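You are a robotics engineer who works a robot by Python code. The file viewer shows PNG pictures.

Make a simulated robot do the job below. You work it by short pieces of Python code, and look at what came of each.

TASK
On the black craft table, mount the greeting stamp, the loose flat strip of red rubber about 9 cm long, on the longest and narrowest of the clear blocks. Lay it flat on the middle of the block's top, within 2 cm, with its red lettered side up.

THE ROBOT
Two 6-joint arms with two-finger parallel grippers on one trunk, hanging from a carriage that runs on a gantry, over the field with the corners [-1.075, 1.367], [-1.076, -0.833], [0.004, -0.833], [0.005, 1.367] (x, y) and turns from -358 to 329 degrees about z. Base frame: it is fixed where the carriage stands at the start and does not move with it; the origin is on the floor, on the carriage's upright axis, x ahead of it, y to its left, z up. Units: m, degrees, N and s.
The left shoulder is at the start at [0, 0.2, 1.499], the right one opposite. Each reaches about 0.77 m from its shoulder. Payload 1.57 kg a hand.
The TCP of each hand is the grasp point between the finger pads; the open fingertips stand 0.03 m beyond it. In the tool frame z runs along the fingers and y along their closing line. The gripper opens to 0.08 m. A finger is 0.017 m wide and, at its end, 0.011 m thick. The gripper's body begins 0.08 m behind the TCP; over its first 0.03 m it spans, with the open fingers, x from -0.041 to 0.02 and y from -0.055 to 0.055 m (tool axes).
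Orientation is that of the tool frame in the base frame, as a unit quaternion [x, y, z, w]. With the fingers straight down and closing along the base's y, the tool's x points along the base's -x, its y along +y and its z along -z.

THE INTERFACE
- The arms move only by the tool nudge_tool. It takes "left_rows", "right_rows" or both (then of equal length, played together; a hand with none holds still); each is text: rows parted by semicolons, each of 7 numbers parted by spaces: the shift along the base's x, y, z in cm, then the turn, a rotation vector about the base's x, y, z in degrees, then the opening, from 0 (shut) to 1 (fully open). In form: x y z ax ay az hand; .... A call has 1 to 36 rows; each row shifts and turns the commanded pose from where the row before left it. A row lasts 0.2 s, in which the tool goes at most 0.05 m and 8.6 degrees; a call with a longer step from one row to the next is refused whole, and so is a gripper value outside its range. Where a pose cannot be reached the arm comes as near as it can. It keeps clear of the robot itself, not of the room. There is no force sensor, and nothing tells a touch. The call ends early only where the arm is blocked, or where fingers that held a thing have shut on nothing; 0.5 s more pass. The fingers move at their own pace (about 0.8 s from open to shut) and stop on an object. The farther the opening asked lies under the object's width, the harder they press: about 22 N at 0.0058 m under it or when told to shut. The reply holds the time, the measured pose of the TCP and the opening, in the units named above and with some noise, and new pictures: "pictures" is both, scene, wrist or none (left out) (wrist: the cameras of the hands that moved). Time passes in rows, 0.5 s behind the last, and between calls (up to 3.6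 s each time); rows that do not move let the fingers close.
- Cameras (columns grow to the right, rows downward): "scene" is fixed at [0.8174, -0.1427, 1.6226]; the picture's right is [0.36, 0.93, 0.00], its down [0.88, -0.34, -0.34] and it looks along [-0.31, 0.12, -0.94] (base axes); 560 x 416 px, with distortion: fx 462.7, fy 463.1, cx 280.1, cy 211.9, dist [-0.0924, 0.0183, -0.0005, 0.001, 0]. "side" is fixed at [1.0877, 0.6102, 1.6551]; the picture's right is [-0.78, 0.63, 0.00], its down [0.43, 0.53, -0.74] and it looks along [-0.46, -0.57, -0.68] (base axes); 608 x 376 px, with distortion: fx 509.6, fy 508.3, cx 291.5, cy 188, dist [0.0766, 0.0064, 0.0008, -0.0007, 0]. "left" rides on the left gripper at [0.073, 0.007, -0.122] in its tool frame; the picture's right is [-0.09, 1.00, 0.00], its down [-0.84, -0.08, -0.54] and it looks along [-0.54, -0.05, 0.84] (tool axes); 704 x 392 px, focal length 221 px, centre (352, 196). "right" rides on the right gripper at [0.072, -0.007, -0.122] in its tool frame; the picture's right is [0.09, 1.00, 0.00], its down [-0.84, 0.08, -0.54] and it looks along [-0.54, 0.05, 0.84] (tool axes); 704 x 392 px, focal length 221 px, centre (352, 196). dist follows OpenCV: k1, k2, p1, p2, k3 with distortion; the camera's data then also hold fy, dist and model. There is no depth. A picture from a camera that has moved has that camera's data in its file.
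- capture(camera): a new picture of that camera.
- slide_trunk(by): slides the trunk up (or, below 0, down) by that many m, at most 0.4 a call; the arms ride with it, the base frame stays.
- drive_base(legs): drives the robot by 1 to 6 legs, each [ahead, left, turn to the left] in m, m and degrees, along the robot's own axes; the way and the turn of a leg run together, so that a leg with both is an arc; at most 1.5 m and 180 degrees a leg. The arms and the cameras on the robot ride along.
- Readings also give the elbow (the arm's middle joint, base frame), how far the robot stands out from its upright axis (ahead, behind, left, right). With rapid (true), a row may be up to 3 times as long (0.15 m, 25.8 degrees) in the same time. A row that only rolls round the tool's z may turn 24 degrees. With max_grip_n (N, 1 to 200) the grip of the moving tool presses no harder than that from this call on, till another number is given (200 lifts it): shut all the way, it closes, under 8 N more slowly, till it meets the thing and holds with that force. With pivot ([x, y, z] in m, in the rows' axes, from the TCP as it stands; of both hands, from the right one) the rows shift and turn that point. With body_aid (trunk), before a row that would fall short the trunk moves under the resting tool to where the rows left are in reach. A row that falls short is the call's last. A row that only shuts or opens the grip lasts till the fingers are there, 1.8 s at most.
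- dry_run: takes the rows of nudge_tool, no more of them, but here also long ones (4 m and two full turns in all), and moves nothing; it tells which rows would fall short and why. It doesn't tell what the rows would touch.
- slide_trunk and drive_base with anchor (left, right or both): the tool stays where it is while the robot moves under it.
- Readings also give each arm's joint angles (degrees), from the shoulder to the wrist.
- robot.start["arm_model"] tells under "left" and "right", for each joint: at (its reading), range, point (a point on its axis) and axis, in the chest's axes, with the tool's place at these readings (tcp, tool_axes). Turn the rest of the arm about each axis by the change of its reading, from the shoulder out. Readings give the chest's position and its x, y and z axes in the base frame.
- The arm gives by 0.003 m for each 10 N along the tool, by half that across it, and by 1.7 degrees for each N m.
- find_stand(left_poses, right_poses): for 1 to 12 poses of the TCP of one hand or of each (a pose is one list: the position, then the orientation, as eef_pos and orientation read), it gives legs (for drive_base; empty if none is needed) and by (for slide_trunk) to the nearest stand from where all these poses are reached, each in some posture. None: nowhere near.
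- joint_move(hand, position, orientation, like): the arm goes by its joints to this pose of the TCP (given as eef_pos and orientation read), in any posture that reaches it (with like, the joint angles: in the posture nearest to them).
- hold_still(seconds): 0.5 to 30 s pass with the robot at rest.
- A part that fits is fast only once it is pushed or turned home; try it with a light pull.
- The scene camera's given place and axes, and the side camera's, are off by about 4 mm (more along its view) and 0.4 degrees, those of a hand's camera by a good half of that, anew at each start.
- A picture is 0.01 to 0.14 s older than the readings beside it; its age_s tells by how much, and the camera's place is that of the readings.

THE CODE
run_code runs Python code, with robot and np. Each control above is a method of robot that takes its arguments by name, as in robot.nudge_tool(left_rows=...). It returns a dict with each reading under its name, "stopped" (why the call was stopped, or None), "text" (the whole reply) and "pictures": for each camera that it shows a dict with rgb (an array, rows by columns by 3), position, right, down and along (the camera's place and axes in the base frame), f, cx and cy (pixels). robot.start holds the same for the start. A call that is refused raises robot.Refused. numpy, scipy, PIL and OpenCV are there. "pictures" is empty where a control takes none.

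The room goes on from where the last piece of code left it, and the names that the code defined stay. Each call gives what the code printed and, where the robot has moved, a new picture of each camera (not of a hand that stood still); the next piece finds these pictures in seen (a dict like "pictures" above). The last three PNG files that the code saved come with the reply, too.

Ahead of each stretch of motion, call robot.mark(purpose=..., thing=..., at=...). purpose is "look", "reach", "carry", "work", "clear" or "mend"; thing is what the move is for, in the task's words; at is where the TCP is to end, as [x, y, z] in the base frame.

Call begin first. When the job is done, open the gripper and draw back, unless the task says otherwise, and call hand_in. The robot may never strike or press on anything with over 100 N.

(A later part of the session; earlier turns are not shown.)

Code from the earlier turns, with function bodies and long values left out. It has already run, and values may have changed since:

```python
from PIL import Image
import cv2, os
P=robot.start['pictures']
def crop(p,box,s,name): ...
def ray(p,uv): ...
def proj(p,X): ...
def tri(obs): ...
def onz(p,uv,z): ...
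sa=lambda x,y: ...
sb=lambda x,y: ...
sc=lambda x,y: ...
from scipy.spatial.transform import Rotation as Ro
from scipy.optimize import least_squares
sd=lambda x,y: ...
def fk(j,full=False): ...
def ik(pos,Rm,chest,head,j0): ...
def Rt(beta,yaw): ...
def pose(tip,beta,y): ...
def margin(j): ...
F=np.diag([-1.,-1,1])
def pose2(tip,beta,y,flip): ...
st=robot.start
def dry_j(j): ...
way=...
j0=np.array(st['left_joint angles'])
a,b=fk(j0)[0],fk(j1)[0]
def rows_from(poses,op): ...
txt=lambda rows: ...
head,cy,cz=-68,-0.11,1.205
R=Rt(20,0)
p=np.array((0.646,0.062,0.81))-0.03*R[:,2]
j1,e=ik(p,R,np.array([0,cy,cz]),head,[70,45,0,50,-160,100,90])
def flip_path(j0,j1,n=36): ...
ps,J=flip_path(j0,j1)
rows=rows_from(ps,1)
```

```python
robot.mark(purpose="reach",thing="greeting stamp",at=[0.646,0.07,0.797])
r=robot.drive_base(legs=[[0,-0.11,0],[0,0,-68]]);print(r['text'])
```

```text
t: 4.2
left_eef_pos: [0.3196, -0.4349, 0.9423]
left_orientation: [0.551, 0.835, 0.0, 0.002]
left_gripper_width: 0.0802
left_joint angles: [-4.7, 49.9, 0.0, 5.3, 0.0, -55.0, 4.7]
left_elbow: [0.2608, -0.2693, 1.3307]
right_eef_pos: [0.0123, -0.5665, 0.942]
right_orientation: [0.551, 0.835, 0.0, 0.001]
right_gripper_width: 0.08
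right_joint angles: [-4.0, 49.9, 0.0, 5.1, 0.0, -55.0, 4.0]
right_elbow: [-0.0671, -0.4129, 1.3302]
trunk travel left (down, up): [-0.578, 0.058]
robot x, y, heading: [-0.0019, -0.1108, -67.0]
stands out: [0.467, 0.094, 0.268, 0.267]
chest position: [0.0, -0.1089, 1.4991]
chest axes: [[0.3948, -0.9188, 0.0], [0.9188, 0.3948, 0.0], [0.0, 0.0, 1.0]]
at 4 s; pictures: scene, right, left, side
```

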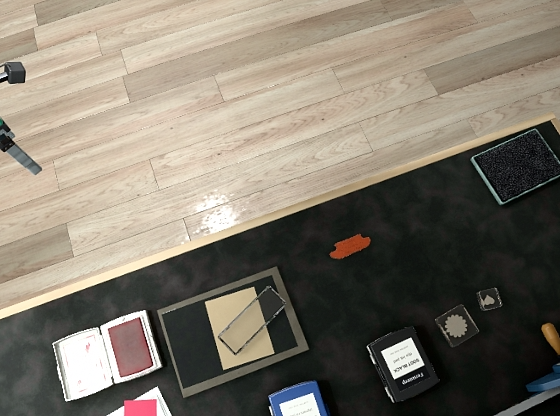

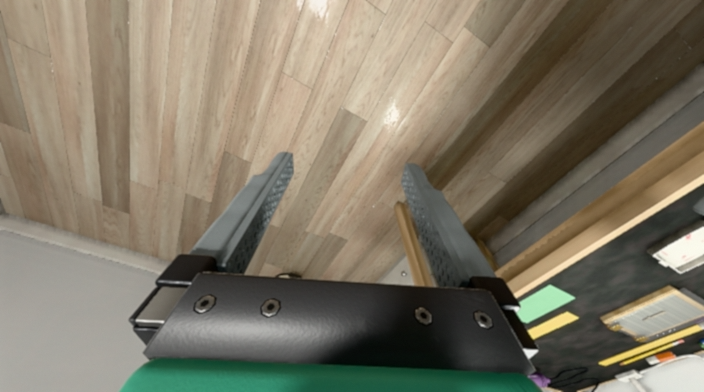

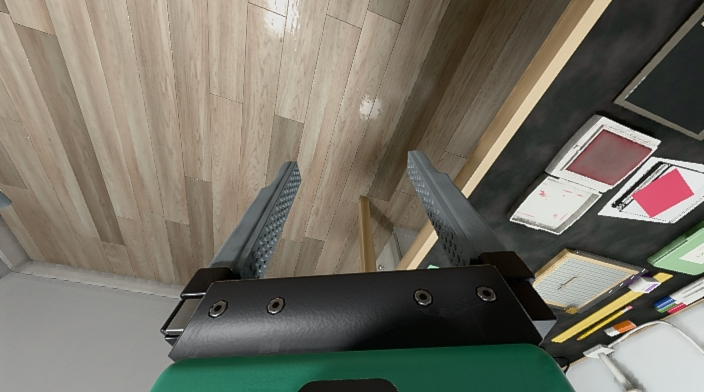

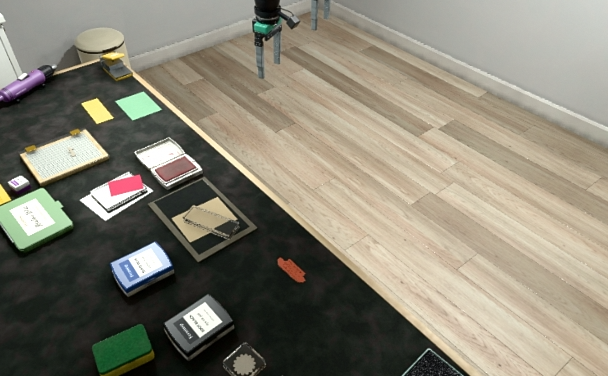

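```python
cur=r
chest=np.array([-0.0005,-0.1097,1.499]);head=-66.85
Rh=Ro.from_euler('z',head,degrees=True).as_matrix()
for cz in (1.19,1.2):
    for tip,y in way:
        R=Rt(20,y);print(cz,*ik(np.array(tip)-0.03*R[:,2],R,np.r_[chest[:2],cz],head,[70,45,0,50,-160,100,90]))
cz=1.196
R=Rt(20,0);hover=np.array((0.646,0.062,0.805))-0.03*R[:,2]
j1,e=ik(hover,R,np.r_[chest[:2],cz],head,[70,45,0,50,-160,100,90]);print(j1)
def flip_path(j0,j1,n=300):
    sh=np.array([0,0.1996,0]);a,b=fk(j0)[0]-sh,fk(j1)[0]-sh
    az=lambda p:np.arctan2(p[1],p[0]);ps=[];J=[];g=j0.copy()
    for s in np.linspace(0,1,n+1):
        j=j0+(j1-j0)*s
        j[3]=j0[3]+(j1[3]-j0[3])*(0.6*s+0.4*s**4)
        def f(x):
            jj=j.copy();jj[:2]=x;p=fk(jj)[0]-sh
            return [az(p)-(az(a)+(az(b)-az(a))*s),p[2]-(a[2]+(b[2]-a[2])*s**2.5)]
        j[:2]=least_squares(f,g[:2]).x;g=j;J.append(j);p,R=fk(j);ps.append((Rh@p+chest,Rh@R))
    return ps,np.array(J)
ps,J=flip_path(np.array(cur['left_joint angles']),j1)
rw=rows_from(ps,1);cost=np.r_[0,np.cumsum(np.maximum.reduce([np.linalg.norm(rw[:,:3],axis=1)/4,np.linalg.norm(rw[:,3:6],axis=1)/7,np.abs(np.diff(J,axis=0)).max(1)/7]))]
print(cost[-1]);n=34
u=np.linspace(0,1,n+1);u=u-0.25*np.sin(2*np.pi*u)/(2*np.pi)
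ii=[int(np.argmin(abs(cost-cost[-1]*v))) for v in u]
pp=[ps[i] for i in ii];rows=rows_from(pp,np.linspace(1,0.7,n))
for i in ii[::2]: print(J[i].round(0),ps[i][0])
print(np.linalg.norm(rows[:,:3],axis=1).max(),np.linalg.norm(rows[:,3:6],axis=1).max())
print(robot.dry_run(left_rows=txt(rows))['text'])
```

```text
1.19 [  88.6   54.4    0.    55.5 -159.3  116.    76.4] 0.0
1.19 [  87.9   52.3    0.    39.4 -161.2   98.7   70.6] 0.0
1.19 [  87.9   52.4    0.    52.5 -160.   111.1   75.2] 0.0
1.19 [  61.1   50.8    0.    47.4 -162.8   87.9  121. ] 0.0
1.19 [  61.1   53.7    0.    59.4 -162.4  102.2  125.5] 0.0
1.2 [  88.6   53.9    0.    54.2 -159.6  114.3   75.7] 0.0
1.2 [  87.9   53.     0.    35.5 -161.3   95.6   69.6] 0.0
1.2 [  87.9   52.     0.    50.8 -160.3  109.2   74.4] 0.0
1.2 [  61.1   50.9    0.    44.8 -162.7   85.5  120.3] 0.0
1.2 [  61.1   53.1    0.    58.4 -162.5  100.6  125. ] 0.0
[  88.2   52.1    0.    48.1 -160.6  106.7   73.2]
23.864876134393977
[ -5.  50.   0.   5.   0. -55.   5.] [ 0.3185 -0.4372  0.9429]
[ -4.  49.   0.   6.  -6. -49.   7.] [ 0.3489 -0.4516  0.9429]
[ -2.  48.   0.   7. -12. -43.  10.] [ 0.3799 -0.4607  0.9431]
[  1.  46.   0.   8. -20. -35.  13.] [ 0.4219 -0.4652  0.9439]
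[  5.  43.   0.  10. -29. -26.  17.] [ 0.4681 -0.4601  0.9455]
[ 11.  41.   0.  12. -39. -16.  21.] [ 0.5135 -0.4444  0.9483]
[ 20.  37.   0.  13. -50.  -5.  26.] [ 0.5605 -0.4146  0.9532]
[ 30.  35.   0.  15. -61.   6.  31.] [ 0.5996 -0.3752  0.9601]
[ 41.  33.   0.  18. -73.  19.  36.] [ 0.6327 -0.3243  0.9702]
[ 52.  32.   0.  20. -85.  31.  41.] [ 0.6552 -0.271   0.9825]
[ 63.  33.   0.  23. -97.  43.  46.] [ 0.6701 -0.213   0.9984]
[  72.   35.    0.   26. -109.   54.   51.] [ 0.6773 -0.1597  1.0158]
[  79.   39.    0.   30. -120.   66.   56.] [ 0.6795 -0.1069  1.0362]
[  83.   42.    0.   33. -130.   75.   60.] [ 0.6777 -0.0625  1.0561]
[  86.   45.    0.   37. -139.   85.   64.] [ 0.673  -0.0213  1.077 ]
[  87.   48.    0.   41. -147.   93.   67.] [0.6654 0.0165 1.0987]
[  88.   51.    0.   44. -154.  100.   70.] [0.6567 0.0463 1.1178]
[  88.   52.    0.   48. -161.  107.   73.] [0.6463 0.0729 1.1365]
3.2350548224172098 4.554625587406689
every row is in reach
at 4 s; pictures: scene, side
```

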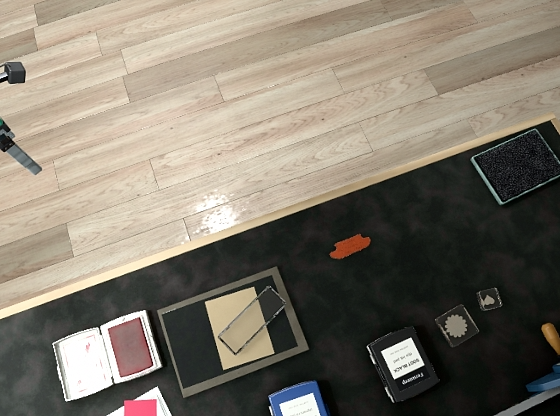

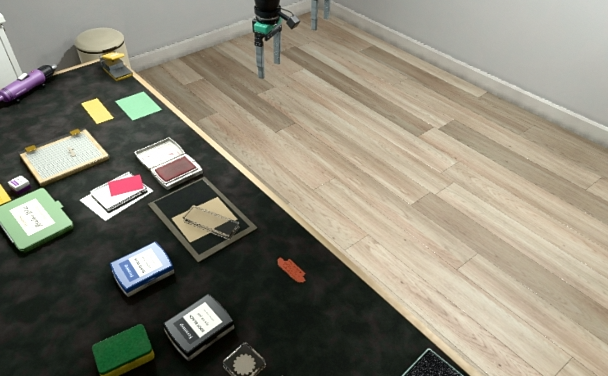

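```python
robot.mark(purpose="reach",thing="greeting stamp",at=[0.646,0.07,0.797])
r=robot.nudge_tool(left_rows=txt(rows),pictures='wrist');print(r['text']);r1=r
```

```text
t: 7.8
left_eef_pos: [0.5891, -0.3845, 0.9594]
left_orientation: [0.514, 0.737, -0.066, 0.434]
left_gripper_width: 0.071
left_joint angles: [26.8, 31.6, 0.0, 23.8, 40.7, -4.5, -69.0]
left_elbow: [0.3284, -0.1483, 1.2564]
left hand out of reach, approached as far as the arm can: row 14 (row 14: the arm is stretched; short by 0.015 m and 2.0 degrees)
right_eef_pos: [0.0121, -0.5664, 0.942]
right_orientation: [0.551, 0.835, 0.0, 0.001]
right_gripper_width: 0.08
right_joint angles: [-4.1, 49.7, 0.0, 5.5, 0.0, -55.2, 4.0]
right_elbow: [-0.0679, -0.4101, 1.3328]
left joints allow a turn about the tool's z of: [110.0, -300.0]
trunk travel left (down, up): [-0.578, 0.058]
robot x, y, heading: [-0.0019, -0.1108, -67.1]
stands out: [0.518, 0.094, 0.487, 0.267]
chest position: [0.0, -0.1089, 1.4994]
chest axes: [[0.3946, -0.9188, 0.0], [0.9188, 0.3946, 0.0], [0.0, 0.0, 1.0]]
at 8 s; pictures: scene, left, side
```

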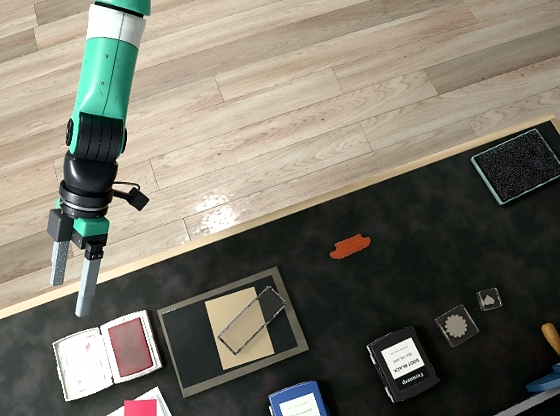

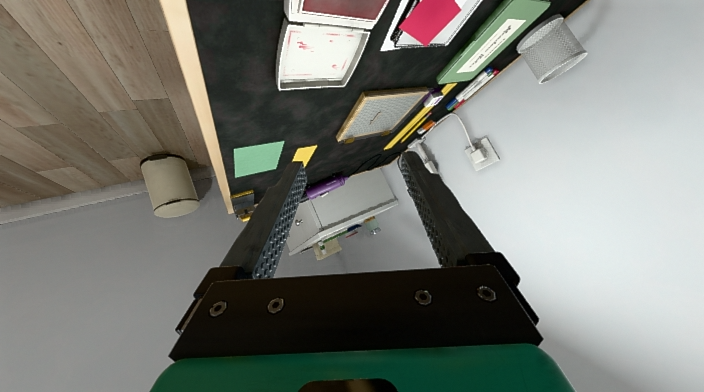

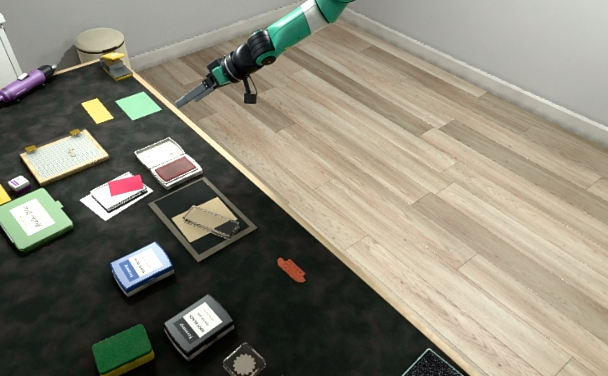

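```python
jc=np.array(r['left_joint angles']);a,b=fk(jc)[0],fk(j1)[0];u=(b-a)/np.linalg.norm(b-a)
path=[fk(jc+(j1-jc)*s)[0] for s in np.linspace(0,1,11)]
print([round(float(np.linalg.norm(np.cross(p-a,u))),3) for p in path],[round(float(p[2]+chest[2]),3) for p in path])
robot.mark(purpose="reach",thing="greeting stamp",at=[0.646,0.07,0.797])
try:
    r=robot.joint_move(hand='left',position=[float(v) for v in hover+[0,0,chest[2]-cz]],orientation=[float(v) for v in Ro.from_matrix(Rt(20,0)).as_quat()],like=[float(v) for v in j1]);print(r['text']);r1=r
except robot.Refused as e: print('refused',e)
```

```text
[0.0, 0.095, 0.177, 0.24, 0.279, 0.288, 0.266, 0.216, 0.148, 0.075, 0.0] [0.959, 1.027, 1.11, 1.188, 1.245, 1.269, 1.259, 1.224, 1.18, 1.146, 1.137]
t: 12.4
left_eef_pos: [0.6472, 0.0708, 1.1358]
left_orientation: [0.697, 0.696, -0.123, 0.124]
left_gripper_width: 0.071
left_joint angles: [87.9, 51.7, 0.0, 48.8, -160.4, 107.0, 73.3]
left_elbow: [0.4255, 0.0637, 1.337]
right_eef_pos: [0.0122, -0.5666, 0.9421]
right_orientation: [0.551, 0.835, 0.0, 0.001]
right_gripper_width: 0.08
right_joint angles: [-4.0, 49.9, 0.0, 5.0, 0.0, -55.0, 4.0]
right_elbow: [-0.0672, -0.4137, 1.3282]
trunk travel left (down, up): [-0.578, 0.058]
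robot x, y, heading: [-0.0019, -0.1108, -67.1]
stands out: [0.467, 0.094, 0.738, 0.267]
chest position: [0.0, -0.1089, 1.4991]
chest axes: [[0.3946, -0.9188, 0.0], [0.9188, 0.3946, 0.0], [0.0, 0.0, 1.0]]
at 12 s; pictures: scene, left, side
```

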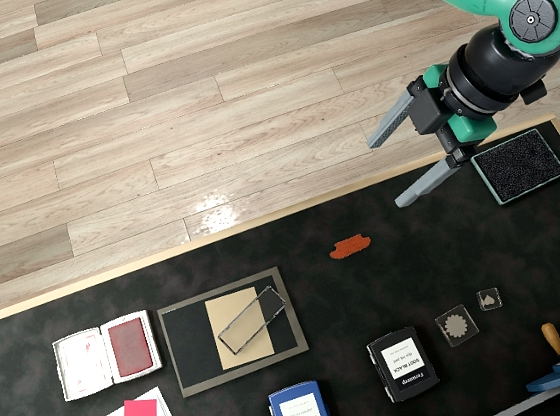

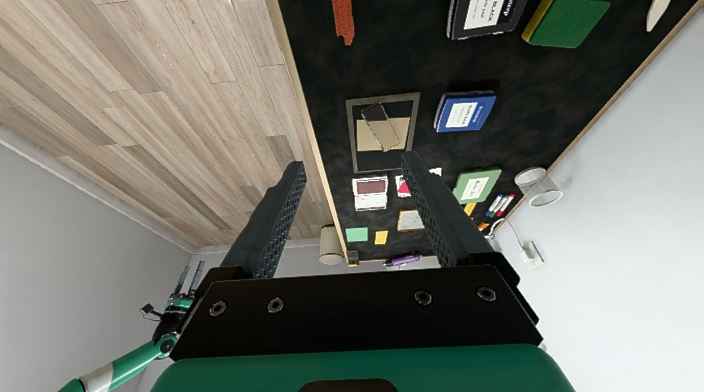

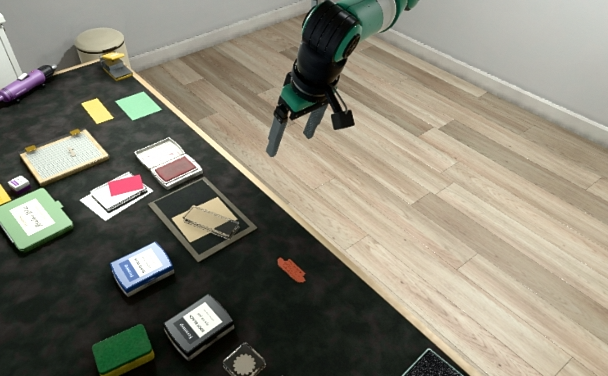

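```python
def avgcap(cam,n=6):
    L=[robot.capture(camera=cam) for _ in range(n)]
    ps=[l['pictures'][cam] for l in L];p=dict(ps[0])
    for k in ('position','right','down','along'): p[k]=np.mean([q[k] for q in ps],0)
    p['sd']=np.std([q['position'] for q in ps],0)
    p['rgb']=np.mean([q['rgb'] for q in ps],0).round().astype(np.uint8)
    if 'left_eef_pos' in L[0]:
        p['tcp']=np.mean([l['left_eef_pos'] for l in L],0);p['q']=np.mean([l['left_orientation'] for l in L],0)
    return p
H1=avgcap('left',4);S1=avgcap('scene',4);D1=avgcap('side',4)
print({k:v for k,v in H1.items() if k!='rgb'})
robot.mark(purpose="reach",thing="greeting stamp",at=[0.646,0.07,0.797])
r=robot.slide_trunk(by=-0.303);print(r['text'])
H2=avgcap('left',4);S2=avgcap('scene',4);D2=avgcap('side',4)
print({k:v for k,v in H2.items() if k!='rgb'})
crop(H2,(260,50,460,290),5,'a.png')
```

```text
{'position': array([0.6512, 0.1809, 1.2241]), 'right': array([ 0.9956, -0.0878,  0.0329]), 'down': array([-0.0792, -0.5995,  0.7964]), 'along': array([-0.0503, -0.7955, -0.6038]), 'f': 220.6, 'cx': 352.0, 'cy': 196.0, 'age_s': 0.122, 'sd': array([0., 0., 0.])}
t: 16.3
left_eef_pos: [0.6461, 0.0731, 0.834]
left_orientation: [0.698, 0.695, -0.122, 0.124]
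left_gripper_width: 0.071
left_joint angles: [87.9, 51.9, 0.0, 48.7, -160.5, 107.0, 73.3]
left_elbow: [0.4272, 0.0662, 1.0357]
right_eef_pos: [0.0128, -0.5675, 0.6407]
right_orientation: [0.551, 0.835, -0.001, 0.001]
right_gripper_width: 0.08
right_joint angles: [-4.1, 50.2, 0.0, 4.8, 0.0, -54.9, 4.1]
right_elbow: [-0.0678, -0.4139, 1.0274]
trunk travel left (down, up): [-0.275, 0.361]
robot x, y, heading: [-0.0019, -0.1108, -67.1]
stands out: [0.467, 0.094, 0.739, 0.267]
chest position: [-0.0006, -0.1095, 1.1958]
chest axes: [[0.3946, -0.9188, 0.0], [0.9188, 0.3946, 0.0], [0.0, 0.0, 1.0]]
{'position': array([0.6534, 0.1807, 0.9232]), 'right': array([ 0.9951, -0.0931,  0.0348]), 'down': array([-0.084 , -0.6006,  0.7951]), 'along': array([-0.0531, -0.794 , -0.6055]), 'f': 220.6, 'cx': 352.0, 'cy': 196.0, 'age_s': 0.124, 'sd': array([0., 0., 0.])}
at 16 s; pictures: scene, right, left, side, a.png
```

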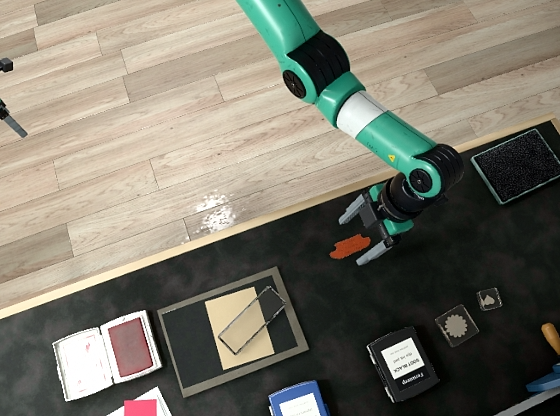

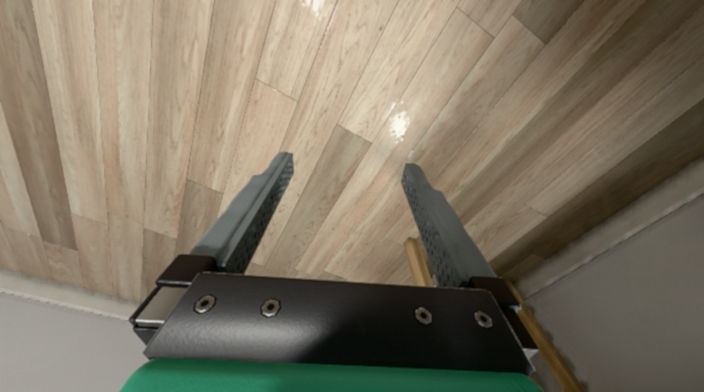

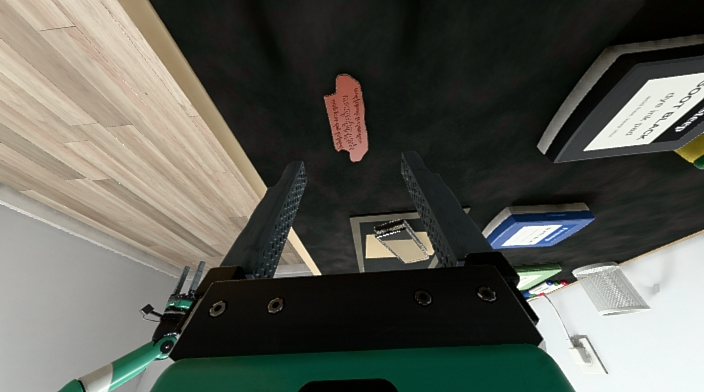

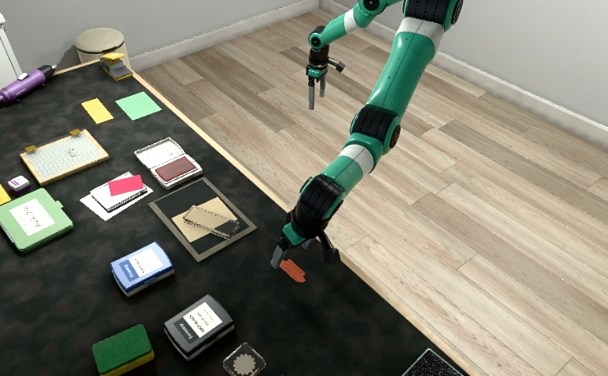

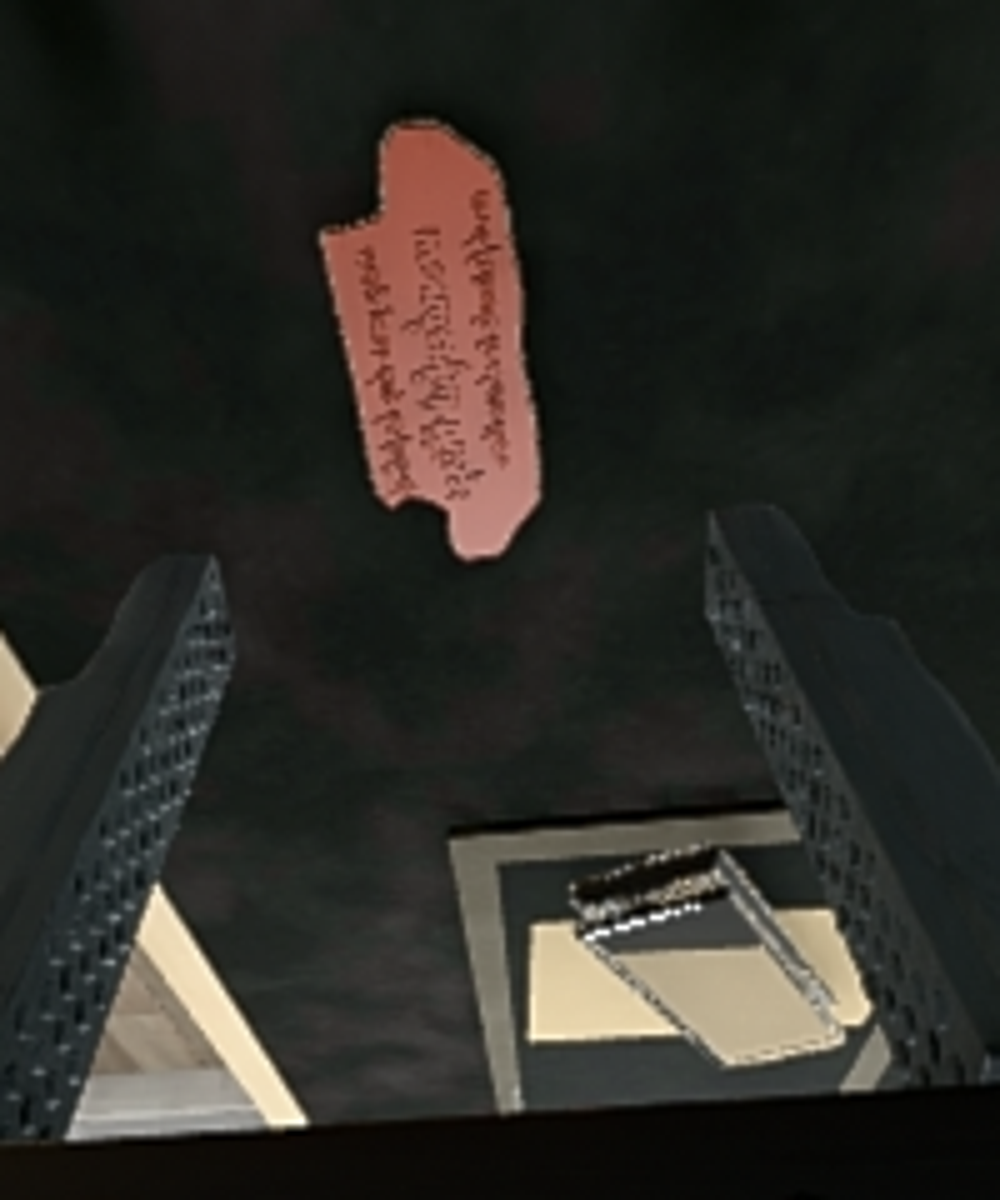

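```python
from PIL import ImageDraw
def gcrop(p,box,s,name=None,gam=0.7,pts=None,step=10):
    a=(255*(p['rgb']/255.)**gam).astype(np.uint8)
    im=Image.fromarray(a).crop(box);im=im.resize((im.width*s,im.height*s),Image.BICUBIC);d=ImageDraw.Draw(im)
    for x in range(-(-box[0]//step)*step,box[2],step):
        X=(x-box[0]+.5)*s;d.line([X,0,X,8],fill='yellow');d.text((X+2,8),str(x),fill='yellow')
    for y in range(-(-box[1]//step)*step,box[3],step):
        Y=(y-box[1]+.5)*s;d.line([0,Y,8,Y],fill='yellow');d.text((10,Y-5),str(y),fill='yellow')
    if pts is not None:
        for u,v in pts:
            X,Y=(u-box[0]+.5)*s,(v-box[1]+.5)*s;d.ellipse([X-3,Y-3,X+3,Y+3],outline='cyan')
    if name: im.save(name)
    return im
def tips(rd):
    R=Ro.from_quat(rd['left_orientation']).as_matrix();w=rd['left_gripper_width']/2
    return np.array([np.array(rd['left_eef_pos'])+R@[x,y,0.03] for y in (-w-.011,-w,w,w+.011) for x in (.0085,-.0085)])
r2=r
gcrop(H2,(285,65,425,190),8,'a.png',pts=proj(H2,tips(r2)))
gcrop(S2,(320,195,400,275),12,'b.png',pts=proj(S2,tips(r2)))
gcrop(D2,(260,225,330,295),14,'c.png',pts=proj(D2,tips(r2)))
print(robot.capture(camera='left')['text'])
print({k:v for k,v in seen['left'].items() if k!='rgb'})
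```

```text
taken
{'position': array([0.6534, 0.1807, 0.9232]), 'right': array([ 0.9951, -0.0931,  0.0348]), 'down': array([-0.084 , -0.6006,  0.7951]), 'along': array([-0.0531, -0.794 , -0.6055]), 'f': 220.6, 'cx': 352.0, 'cy': 196.0, 'age_s': 0.124}
at 16 s; pictures: a.png, b.png, c.png
```

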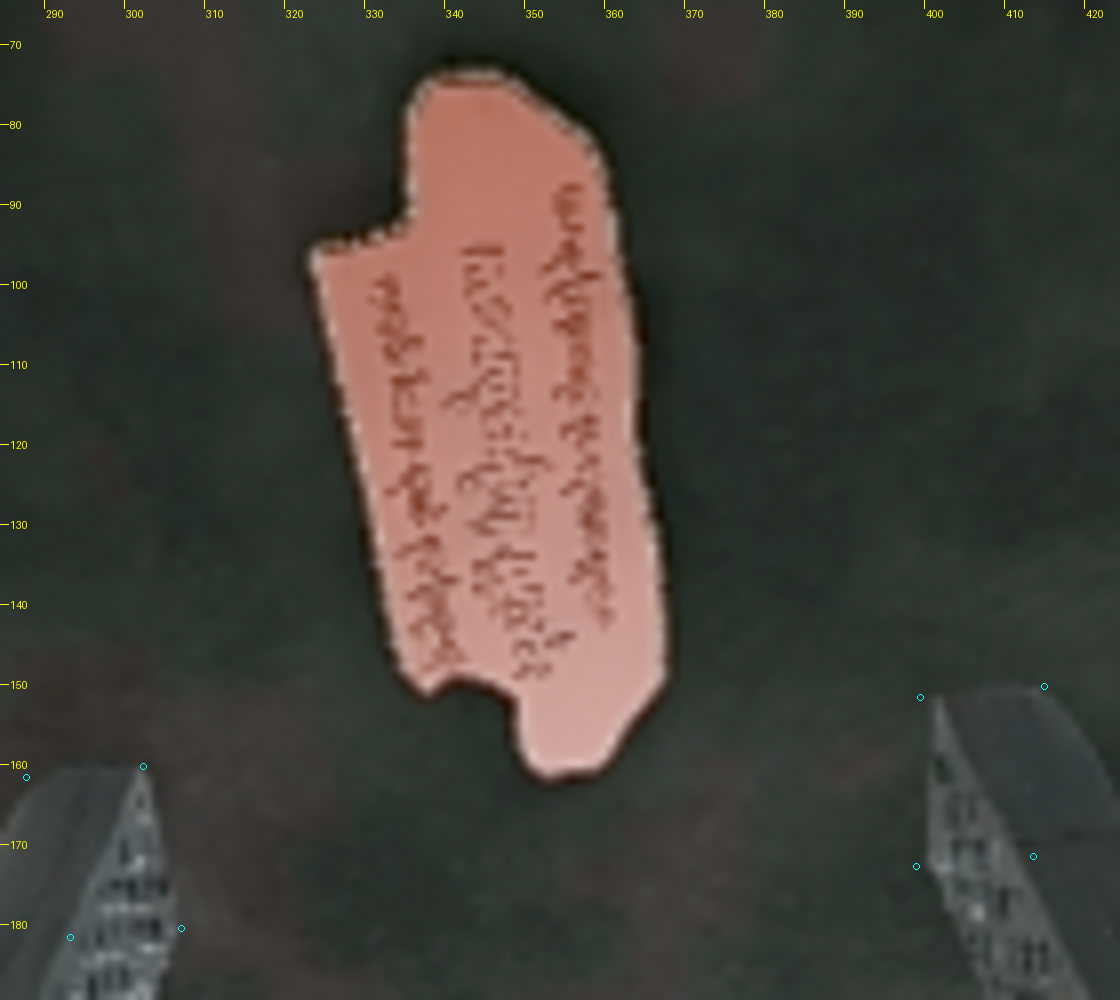

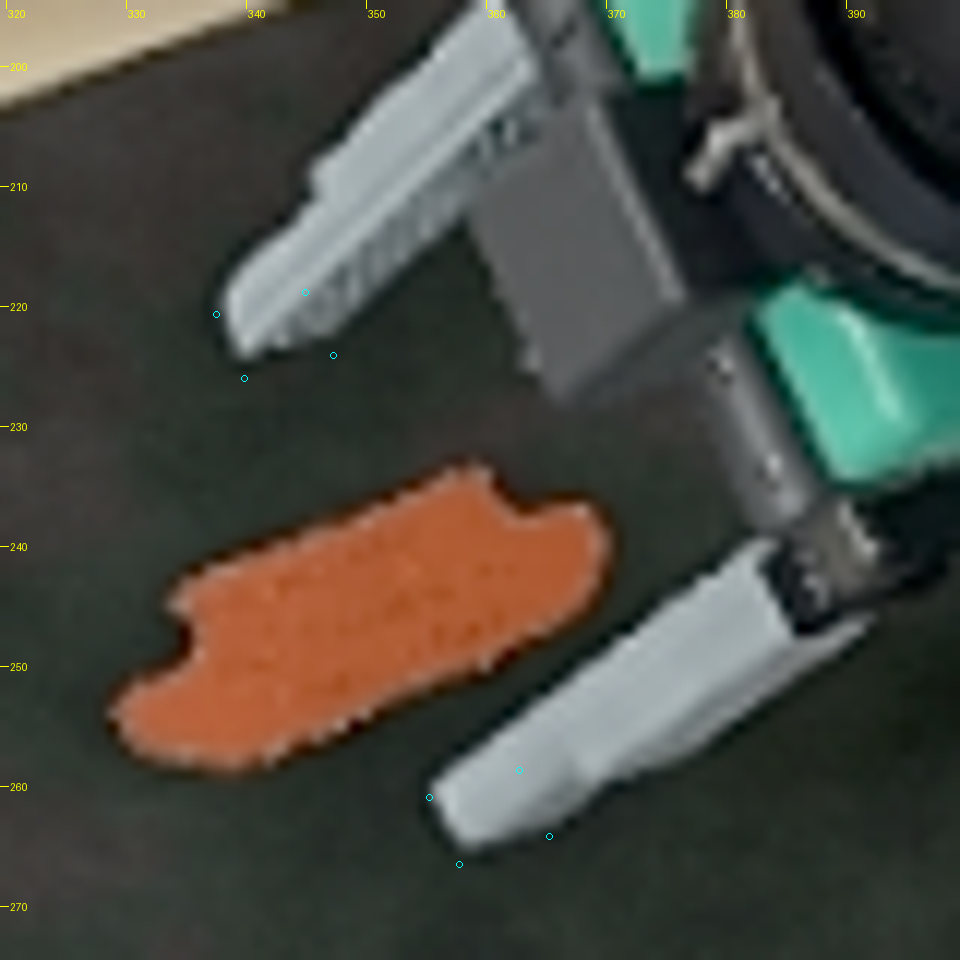

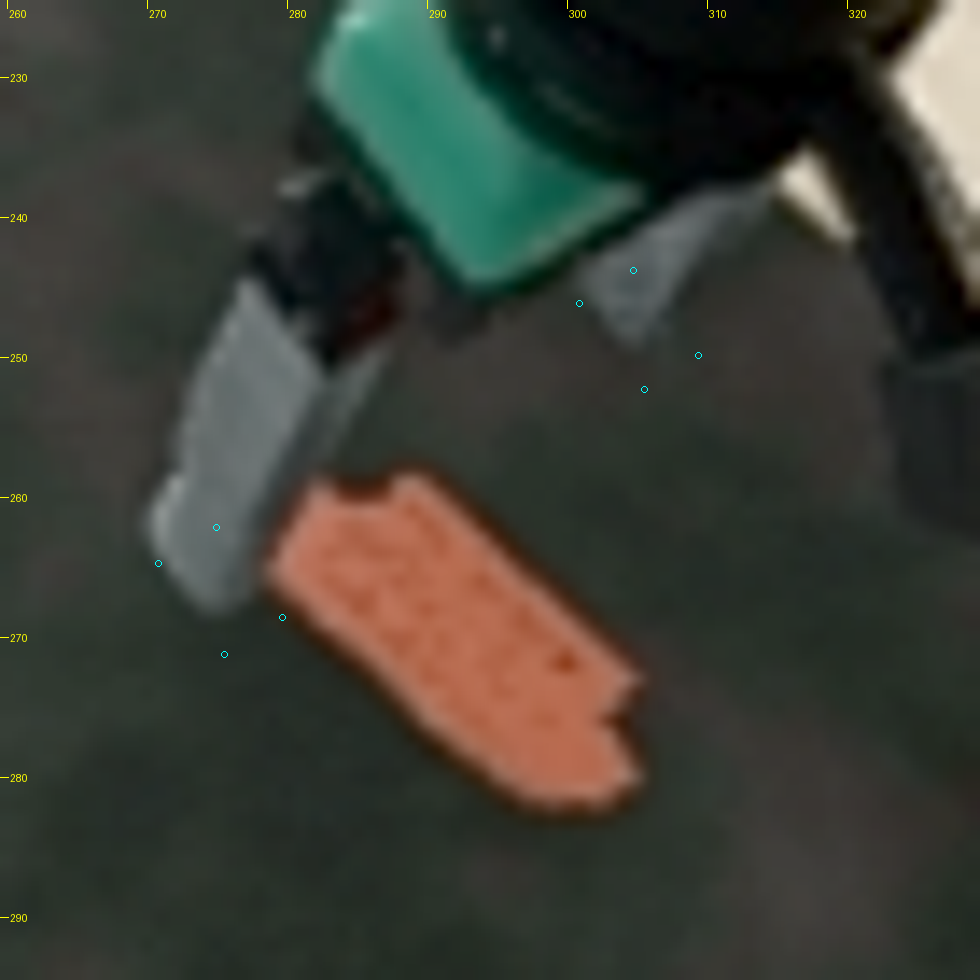

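```python
def outline(p,box,up=6,thr=.5):
    a=p['rgb'][box[1]:box[3],box[0]:box[2]].astype(np.float32)
    red=cv2.resize(a[...,0]-a[...,1],None,fx=up,fy=up,interpolation=cv2.INTER_LINEAR)
    Rr=cv2.resize(a[...,0],None,fx=up,fy=up,interpolation=cv2.INTER_LINEAR)
    m=cv2.dilate((red>25).astype(np.uint8),np.ones((up+1,up+1)))>0
    hi=np.median(Rr[red>25]);lo=np.percentile(Rr[~m],30)
    mm=(m&(Rr>lo+thr*(hi-lo))).astype(np.uint8)
    c=max(cv2.findContours(mm,cv2.RETR_EXTERNAL,cv2.CHAIN_APPROX_NONE)[0],key=cv2.contourArea)[:,0]
    return (c+.5)/up-.5+box[:2]
def stats(p,c,z,off=(0,0)):
    W=np.array([onz(p,u+off,z) for u in c[::2]])[:,:2]*1000
    m=cv2.moments(W.astype(np.float32));cx,cy=m['m10']/m['m00'],m['m01']/m['m00']
    C=np.array([[m['mu20'],m['mu11']],[m['mu11'],m['mu02']]])/m['m00'];w,v=np.linalg.eigh(C);ax=v[:,1]*np.sign(v[1,1])
    return np.array([cx,cy,np.degrees(np.arctan2(-ax[0],ax[1])),*np.sqrt(12*w),*W.min(0),*W.max(0)]).round(1),W
views=[('H2',H2,(310,60,385,170),(0,0)),('L0',P['left'],(283,225,345,258),(0,0)),('S',S1,(320,225,380,268),(-.3,1.5)),('D',D1,(268,248,315,292),(.6,3))]
for z in (0.762,0.765,0.768,0.771):
    print(z)
    for n,p,b,o in views: print('  ',n,stats(p,outline(p,b),z,np.array(o))[0])
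gcrop(H1,(320,0,430,180),6,'a.png')
import matplotlib;matplotlib.use('Agg')
```

```text
0.762
   H2 [645.6  68.5   2.6  28.1  72.  629.2  25.8 661.  110.2]
   L0 [639.6  66.1   3.4  29.2  73.6 621.6  23.3 655.9 108.8]
   S [645.3  66.2   3.   28.4  72.9 628.1  23.2 661.4 108.3]
   D [647.2  69.1   3.1  28.4  72.5 630.7  26.2 662.9 110.7]
0.765
   H2 [645.8  70.6   2.6  27.5  70.7 629.7  28.7 660.9 111.5]
   L0 [636.7  67.1   3.4  28.9  72.8 618.9  24.8 652.9 109.4]
   S [645.9  65.5   3.   28.3  72.7 628.8  22.6 661.9 107.4]
   D [648.7  70.9   3.1  28.3  72.3 632.2  28.1 664.4 112.4]
0.768
   H2 [645.9  72.7   2.6  27.   69.4 630.1  31.6 660.7 112.8]
   L0 [633.8  68.2   3.4  28.6  72.1 616.2  26.3 649.9 110. ]
   S [646.5  64.8   3.   28.2  72.4 629.5  22.  662.4 106.6]
   D [650.2  72.7   3.1  28.2  72.  633.8  30.1 665.8 114. ]
0.771
   H2 [646.1  74.8   2.6  26.5  68.  630.6  34.5 660.6 114.1]
   L0 [631.   69.2   3.4  28.3  71.4 613.5  27.7 646.9 110.6]
   S [647.1  64.1   3.   28.1  72.2 630.1  21.4 663.  105.7]
   D [651.7  74.5   3.1  28.1  71.8 635.3  32.1 667.2 115.7]
Traceback (most recent call last):
  File "code14", line 21, in <module>
    import matplotlib;matplotlib.use('Agg')
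    ^^^^^^^^^^^^^^^^^
ModuleNotFoundError: No module named 'matplotlib'
at 16 s; pictures: a.png
```

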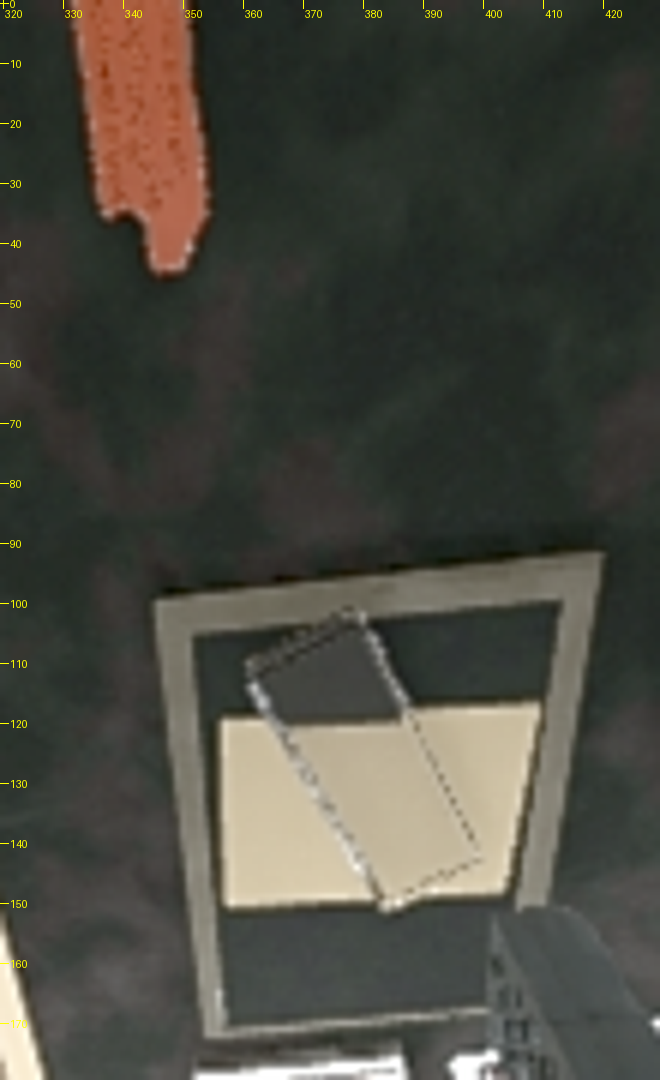

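```python
s,W=stats(H2,outline(H2,(310,60,385,170)),0.760);print(s)
for side,m in (('near',W[:,0]<640),('far',W[:,0]>650)):
    for lo,hi in ((45,88),(58,74)):
        k=m&(W[:,1]>lo)&(W[:,1]<hi);c=np.polyfit(W[k,1]-67,W[k,0],1);print(side,lo,hi,np.degrees(-c[0]).round(1),c[1].round(1))
from scipy.spatial.transform import Slerp
CORN=np.array([0.0085,0,0.03])
cmd=[hover.copy(),Rt(20,0)]
def seg(a,b,n,ease=True):
    u=np.linspace(0,1,n+1)
    if ease: u=u*u*(3-2*u)
    sl=Slerp([0,1],Ro.from_matrix([a[1],b[1]]))
    return [(a[0]+(b[0]-a[0])*v,sl(v).as_matrix()) for v in u]
Rg=Rt(20,2.0)
tgt=[np.array([0.6447,0.0692,0.768])-Rg@CORN,Rg]
rows=rows_from(seg(cmd,tgt,6),np.linspace(0.85,0.65,6));print(rows.sum(0),tgt[0])
dr=robot.dry_run(left_rows=txt(rows))['text'];print(dr)
if 'every row' in dr:
    robot.mark(purpose="reach",thing="greeting stamp",at=[0.645,0.0715,0.789])
    r=robot.nudge_tool(left_rows=txt(rows));print(r['text']);cmd=tgt;r3=r
    H3=avgcap('left',3);S3=avgcap('scene',3);D3=avgcap('side',3)
    gcrop(H3,(285,85,425,220),8,'a.png',pts=proj(H3,tips(r3)))
    gcrop(S3,(320,205,400,275),12,'b.png',pts=proj(S3,tips(r3)))
```

```text
[645.5  67.1   2.6  28.4  72.9 628.9  23.9 661.1 109.3]
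near 45 88 0.5 629.5
near 58 74 0.1 629.6
far 45 88 3.2 659.8
far 58 74 6.4 659.4
[-0.1379 -0.0789 -3.4093  0.     -0.      2.      4.5   ] [0.6446 0.0715 0.7991]
every row is in reach
t: 18.0
left_eef_pos: [0.6444, 0.0716, 0.7997]
left_orientation: [0.685, 0.707, -0.122, 0.125]
left_gripper_width: 0.0521
left_joint angles: [88.0, 50.2, 0.0, 43.6, -160.7, 100.2, 73.0]
left_elbow: [0.4187, 0.0614, 1.0285]
right_eef_pos: [0.0134, -0.567, 0.6393]
right_orientation: [0.551, 0.835, 0.0, 0.001]
right_gripper_width: 0.08
right_joint angles: [-4.1, 50.0, 0.0, 5.0, 0.0, -55.0, 4.1]
right_elbow: [-0.0685, -0.4134, 1.0277]
left joints allow a turn about the tool's z of: [240.0, -100.0]
trunk travel left (down, up): [-0.275, 0.361]
robot x, y, heading: [-0.0019, -0.1108, -67.1]
stands out: [0.467, 0.094, 0.731, 0.267]
chest position: [-0.0006, -0.1095, 1.1958]
chest axes: [[0.3946, -0.9188, 0.0], [0.9188, 0.3946, 0.0], [0.0, 0.0, 1.0]]
at 18 s; pictures: scene, left, side, a.png, b.png
```

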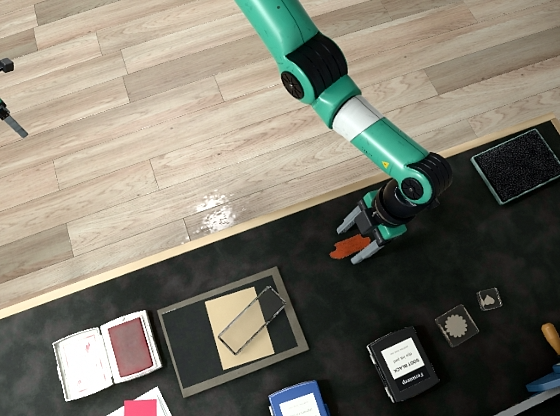

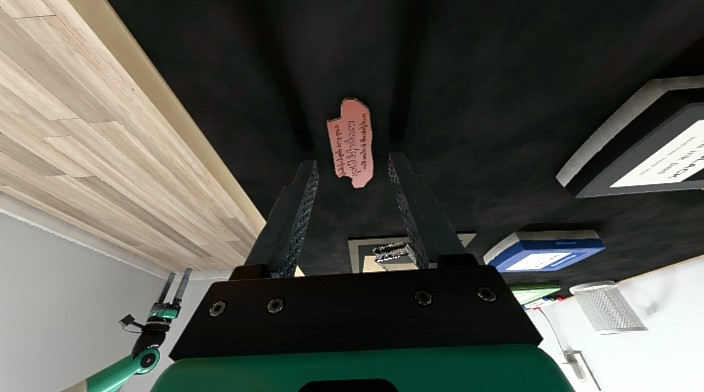

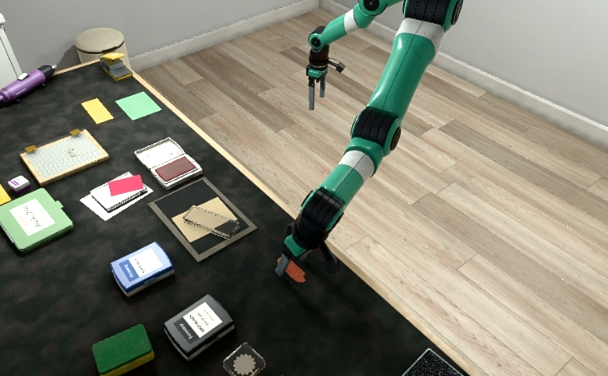

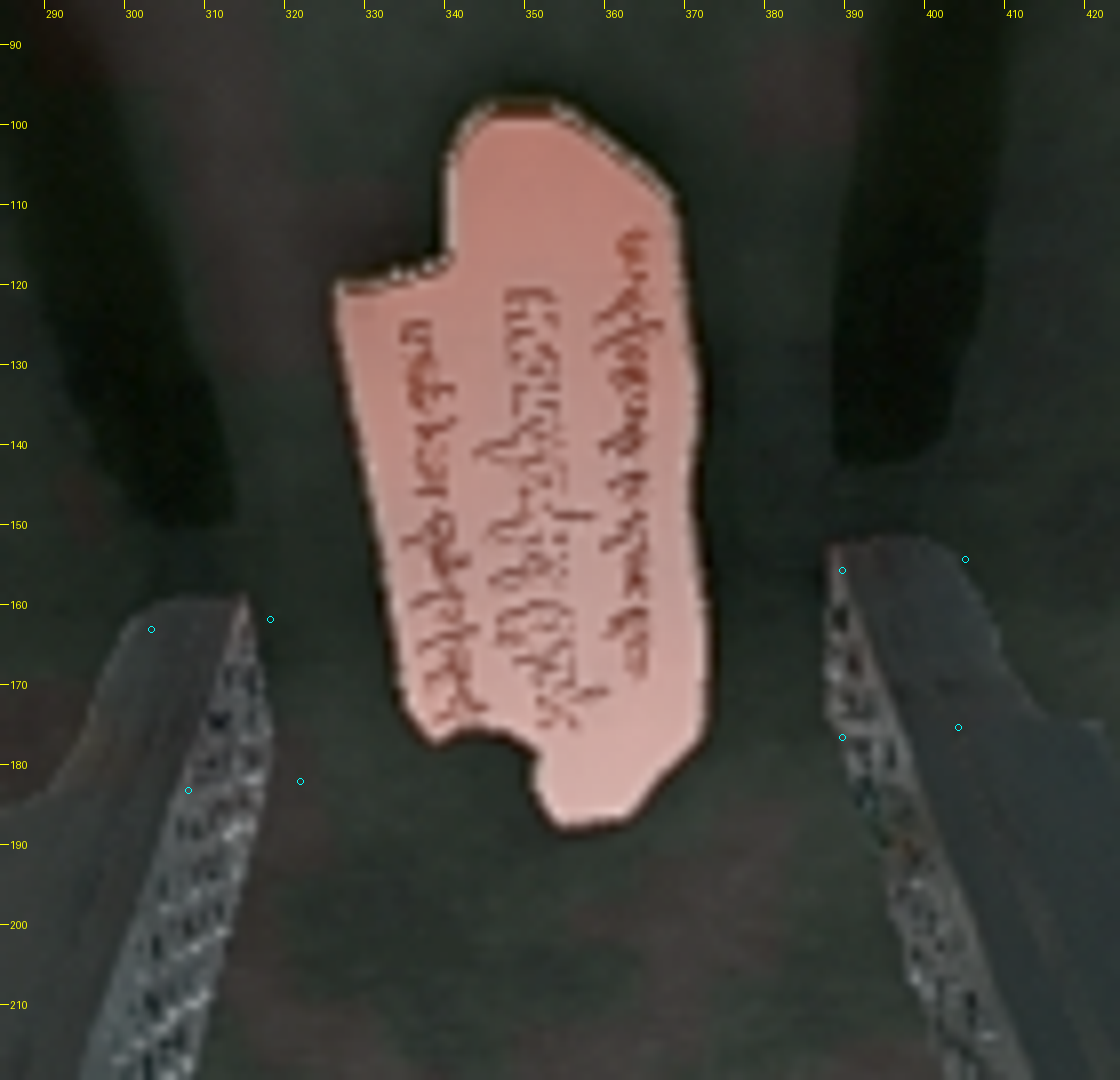

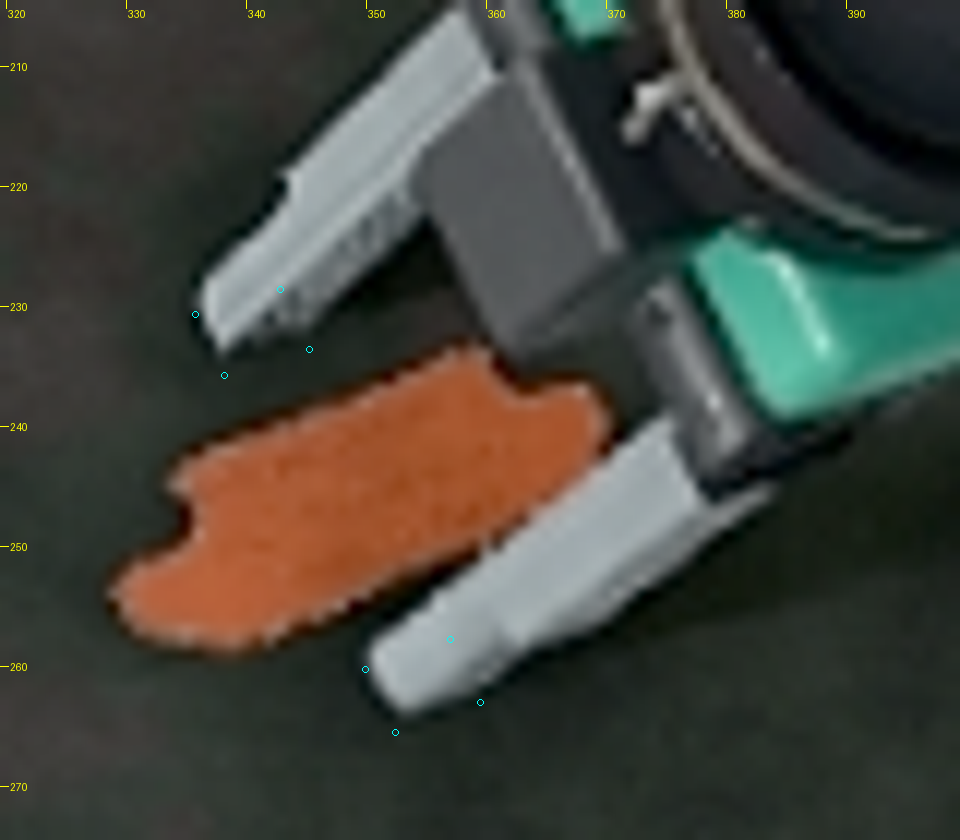

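```python
obs=[(P['left'],st),(H1,r1),(H2,r2),(H3,r3)]
mp=[];mr=[]
for p,rd in obs:
    R=Ro.from_quat(rd['left_orientation']).as_matrix()
    mp.append(R.T@(p['position']-rd['left_eef_pos']));mr.append(R.T@np.array([p['right'],p['down'],p['along']]).T)
print(np.array(mp));MR0=Ro.from_matrix(mr).mean().as_matrix();MP0=np.array([0.073,0.007,-0.122]);print(MR0.T)
fo=[((.0085,-.0355,.03),(302,160.3)),((.0085,.0355,.03),(401.4,151.4)),((-.0085,-.0355,.03),(306.3,180.5)),((-.0085,.0355,.03),(400.4,172.3)),
    ((.0085,-.026,.03),(315.2,158.9)),((.0085,.026,.03),(388,152.3)),((-.0085,-.026,.03),(318.5,179.5)),((-.0085,.026,.03),(387.6,173.5))]
def mk(p,pose,MP,MR):
    q=dict(p);R=pose[1]@MR;q.update(position=pose[0]+pose[1]@MP,right=R[:,0],down=R[:,1],along=R[:,2]);return q
def f(x):
    q=mk(H3,(np.zeros(3),np.eye(3)),MP0+x[:3],Ro.from_rotvec(x[3:]).as_matrix()@MR0)
    return np.r_[(proj(q,np.array([a for a,b in fo]))-[b for a,b in fo]).ravel()/0.6,x[:3]/0.0015,x[3:]/0.003]
s=least_squares(f,np.zeros(6));print(s.x,s.fun.round(1));MP=MP0+s.x[:3];MR=Ro.from_rotvec(s.x[3:]).as_matrix()@MR0
h2=mk(H2,(hover,Rt(20,0)),MP,MR);h3=mk(H3,cmd,MP,MR);cmd3=cmd
o2=outline(H2,(310,60,385,170));o3=outline(H3,(320,88,382,196))
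for z in (0.756,0.758,0.760,0.762):
    print(z,stats(h2,o2,z)[0],'\n     ',stats(h3,o3,z)[0])
print('thickness',[ (z,onz(h3,(349.5,96.7),z)[1].round(4)) for z in (0.757,0.758,0.759)],onz(h3,(349.5,99.3),0.761))
```

```text
[[ 0.0733  0.0053 -0.1194]
 [ 0.073   0.004  -0.1208]
 [ 0.0706  0.0072 -0.1206]
 [ 0.0725  0.0042 -0.1191]]
[[-0.0928  0.9957  0.0001]
 [-0.8369 -0.0779 -0.5418]
 [-0.5395 -0.0504  0.8405]]
[-0.0033 -0.0006  0.0035 -0.0003 -0.0011  0.0004] [ 0.3 -0.6 -1.  -0.2  1.1 -0.1 -0.3  0.7 -0.1 -0.2 -1.1  0.3  1.2 -0.1
 -0.2  0.4 -2.2 -0.4  2.3 -0.1 -0.4  0.1]
0.756 [644.7  63.3   2.9  28.7  73.7 627.7  19.6 660.5 106. ] 
      [646.2  62.3   2.7  28.9  74.8 629.4  18.  662.  105.2]
0.758 [644.8  64.7   2.9  28.4  72.8 628.   21.5 660.4 106.8] 
      [646.2  64.    2.7  28.5  73.6 629.6  20.4 661.8 106.3]
0.76 [644.9  66.1   2.9  28.   72.  628.3  23.4 660.3 107.7] 
      [646.2  65.8   2.7  28.   72.5 629.9  22.9 661.6 107.4]
0.762 [645.   67.5   2.9  27.7  71.1 628.6  25.4 660.2 108.6] 
      [646.3  67.6   2.7  27.6  71.3 630.2  25.3 661.3 108.5]
thickness [(0.757, np.float64(0.1071)), (0.758, np.float64(0.1076)), (0.759, np.float64(0.1082))] [0.6462 0.1076 0.761 ]
at 18 s; pictures: none, as the robot has not moved
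```

```python
tgt=[np.array([0.6452,0.0685,0.7578])-Rg@CORN,Rg]
rows=rows_from(seg(cmd,tgt,4),np.linspace(0.62,0.53,4))
robot.mark(purpose="reach",thing="greeting stamp",at=[float(v) for v in tgt[0]])
r=robot.nudge_tool(left_rows=txt(rows));print(r['text']);cmd=tgt;r4=r;cmd4=cmd;print(cmd[0])
H4=avgcap('left',3);h4=mk(H4,cmd,MP,MR)
gcrop(H4,(285,90,425,225),8,'a.png',gam=0.55)
o4=outline(H4,(322,95,382,205))
for z in (0.758,0.760,0.762): print(z,stats(h3,o3,z)[0],'\n     ',stats(h4,o4,z)[0])
```

```text
t: 19.1
left_eef_pos: [0.6443, 0.0704, 0.7898]
left_orientation: [0.685, 0.707, -0.122, 0.126]
left_gripper_width: 0.0421
left_joint angles: [87.8, 51.1, 0.0, 39.9, -160.8, 97.5, 72.2]
left_elbow: [0.4231, 0.0632, 1.0333]
right_eef_pos: [0.0132, -0.5671, 0.6393]
right_orientation: [0.551, 0.835, 0.0, 0.001]
right_gripper_width: 0.08
right_joint angles: [-4.1, 50.0, 0.0, 5.0, 0.0, -55.0, 4.1]
right_elbow: [-0.0658, -0.411, 1.0261]
left joints allow a turn about the tool's z of: [240.0, -100.0]
trunk travel left (down, up): [-0.275, 0.361]
robot x, y, heading: [-0.002, -0.1108, -67.1]
stands out: [0.467, 0.094, 0.732, 0.267]
chest position: [-0.0007, -0.1096, 1.1959]
chest axes: [[0.3946, -0.9189, 0.0], [0.9189, 0.3946, -0.0001], [0.0001, 0.0001, 1.0]]
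[0.6451 0.0708 0.7889]
0.758 [646.2  64.    2.7  28.5  73.6 629.6  20.4 661.8 106.3] 
      [645.5  66.7   2.8  28.   72.5 629.   23.8 660.9 108.7]
0.76 [646.2  65.8   2.7  28.   72.5 629.9  22.9 661.6 107.4] 
      [645.5  68.6   2.8  27.5  71.2 629.3  26.4 660.6 109.8]
0.762 [646.3  67.6   2.7  27.6  71.3 630.2  25.3 661.3 108.5] 
      [645.6  70.4   2.8  27.1  70.  629.6  29.  660.4 111. ]
at 19 s; pictures: scene, left, side, a.png
```

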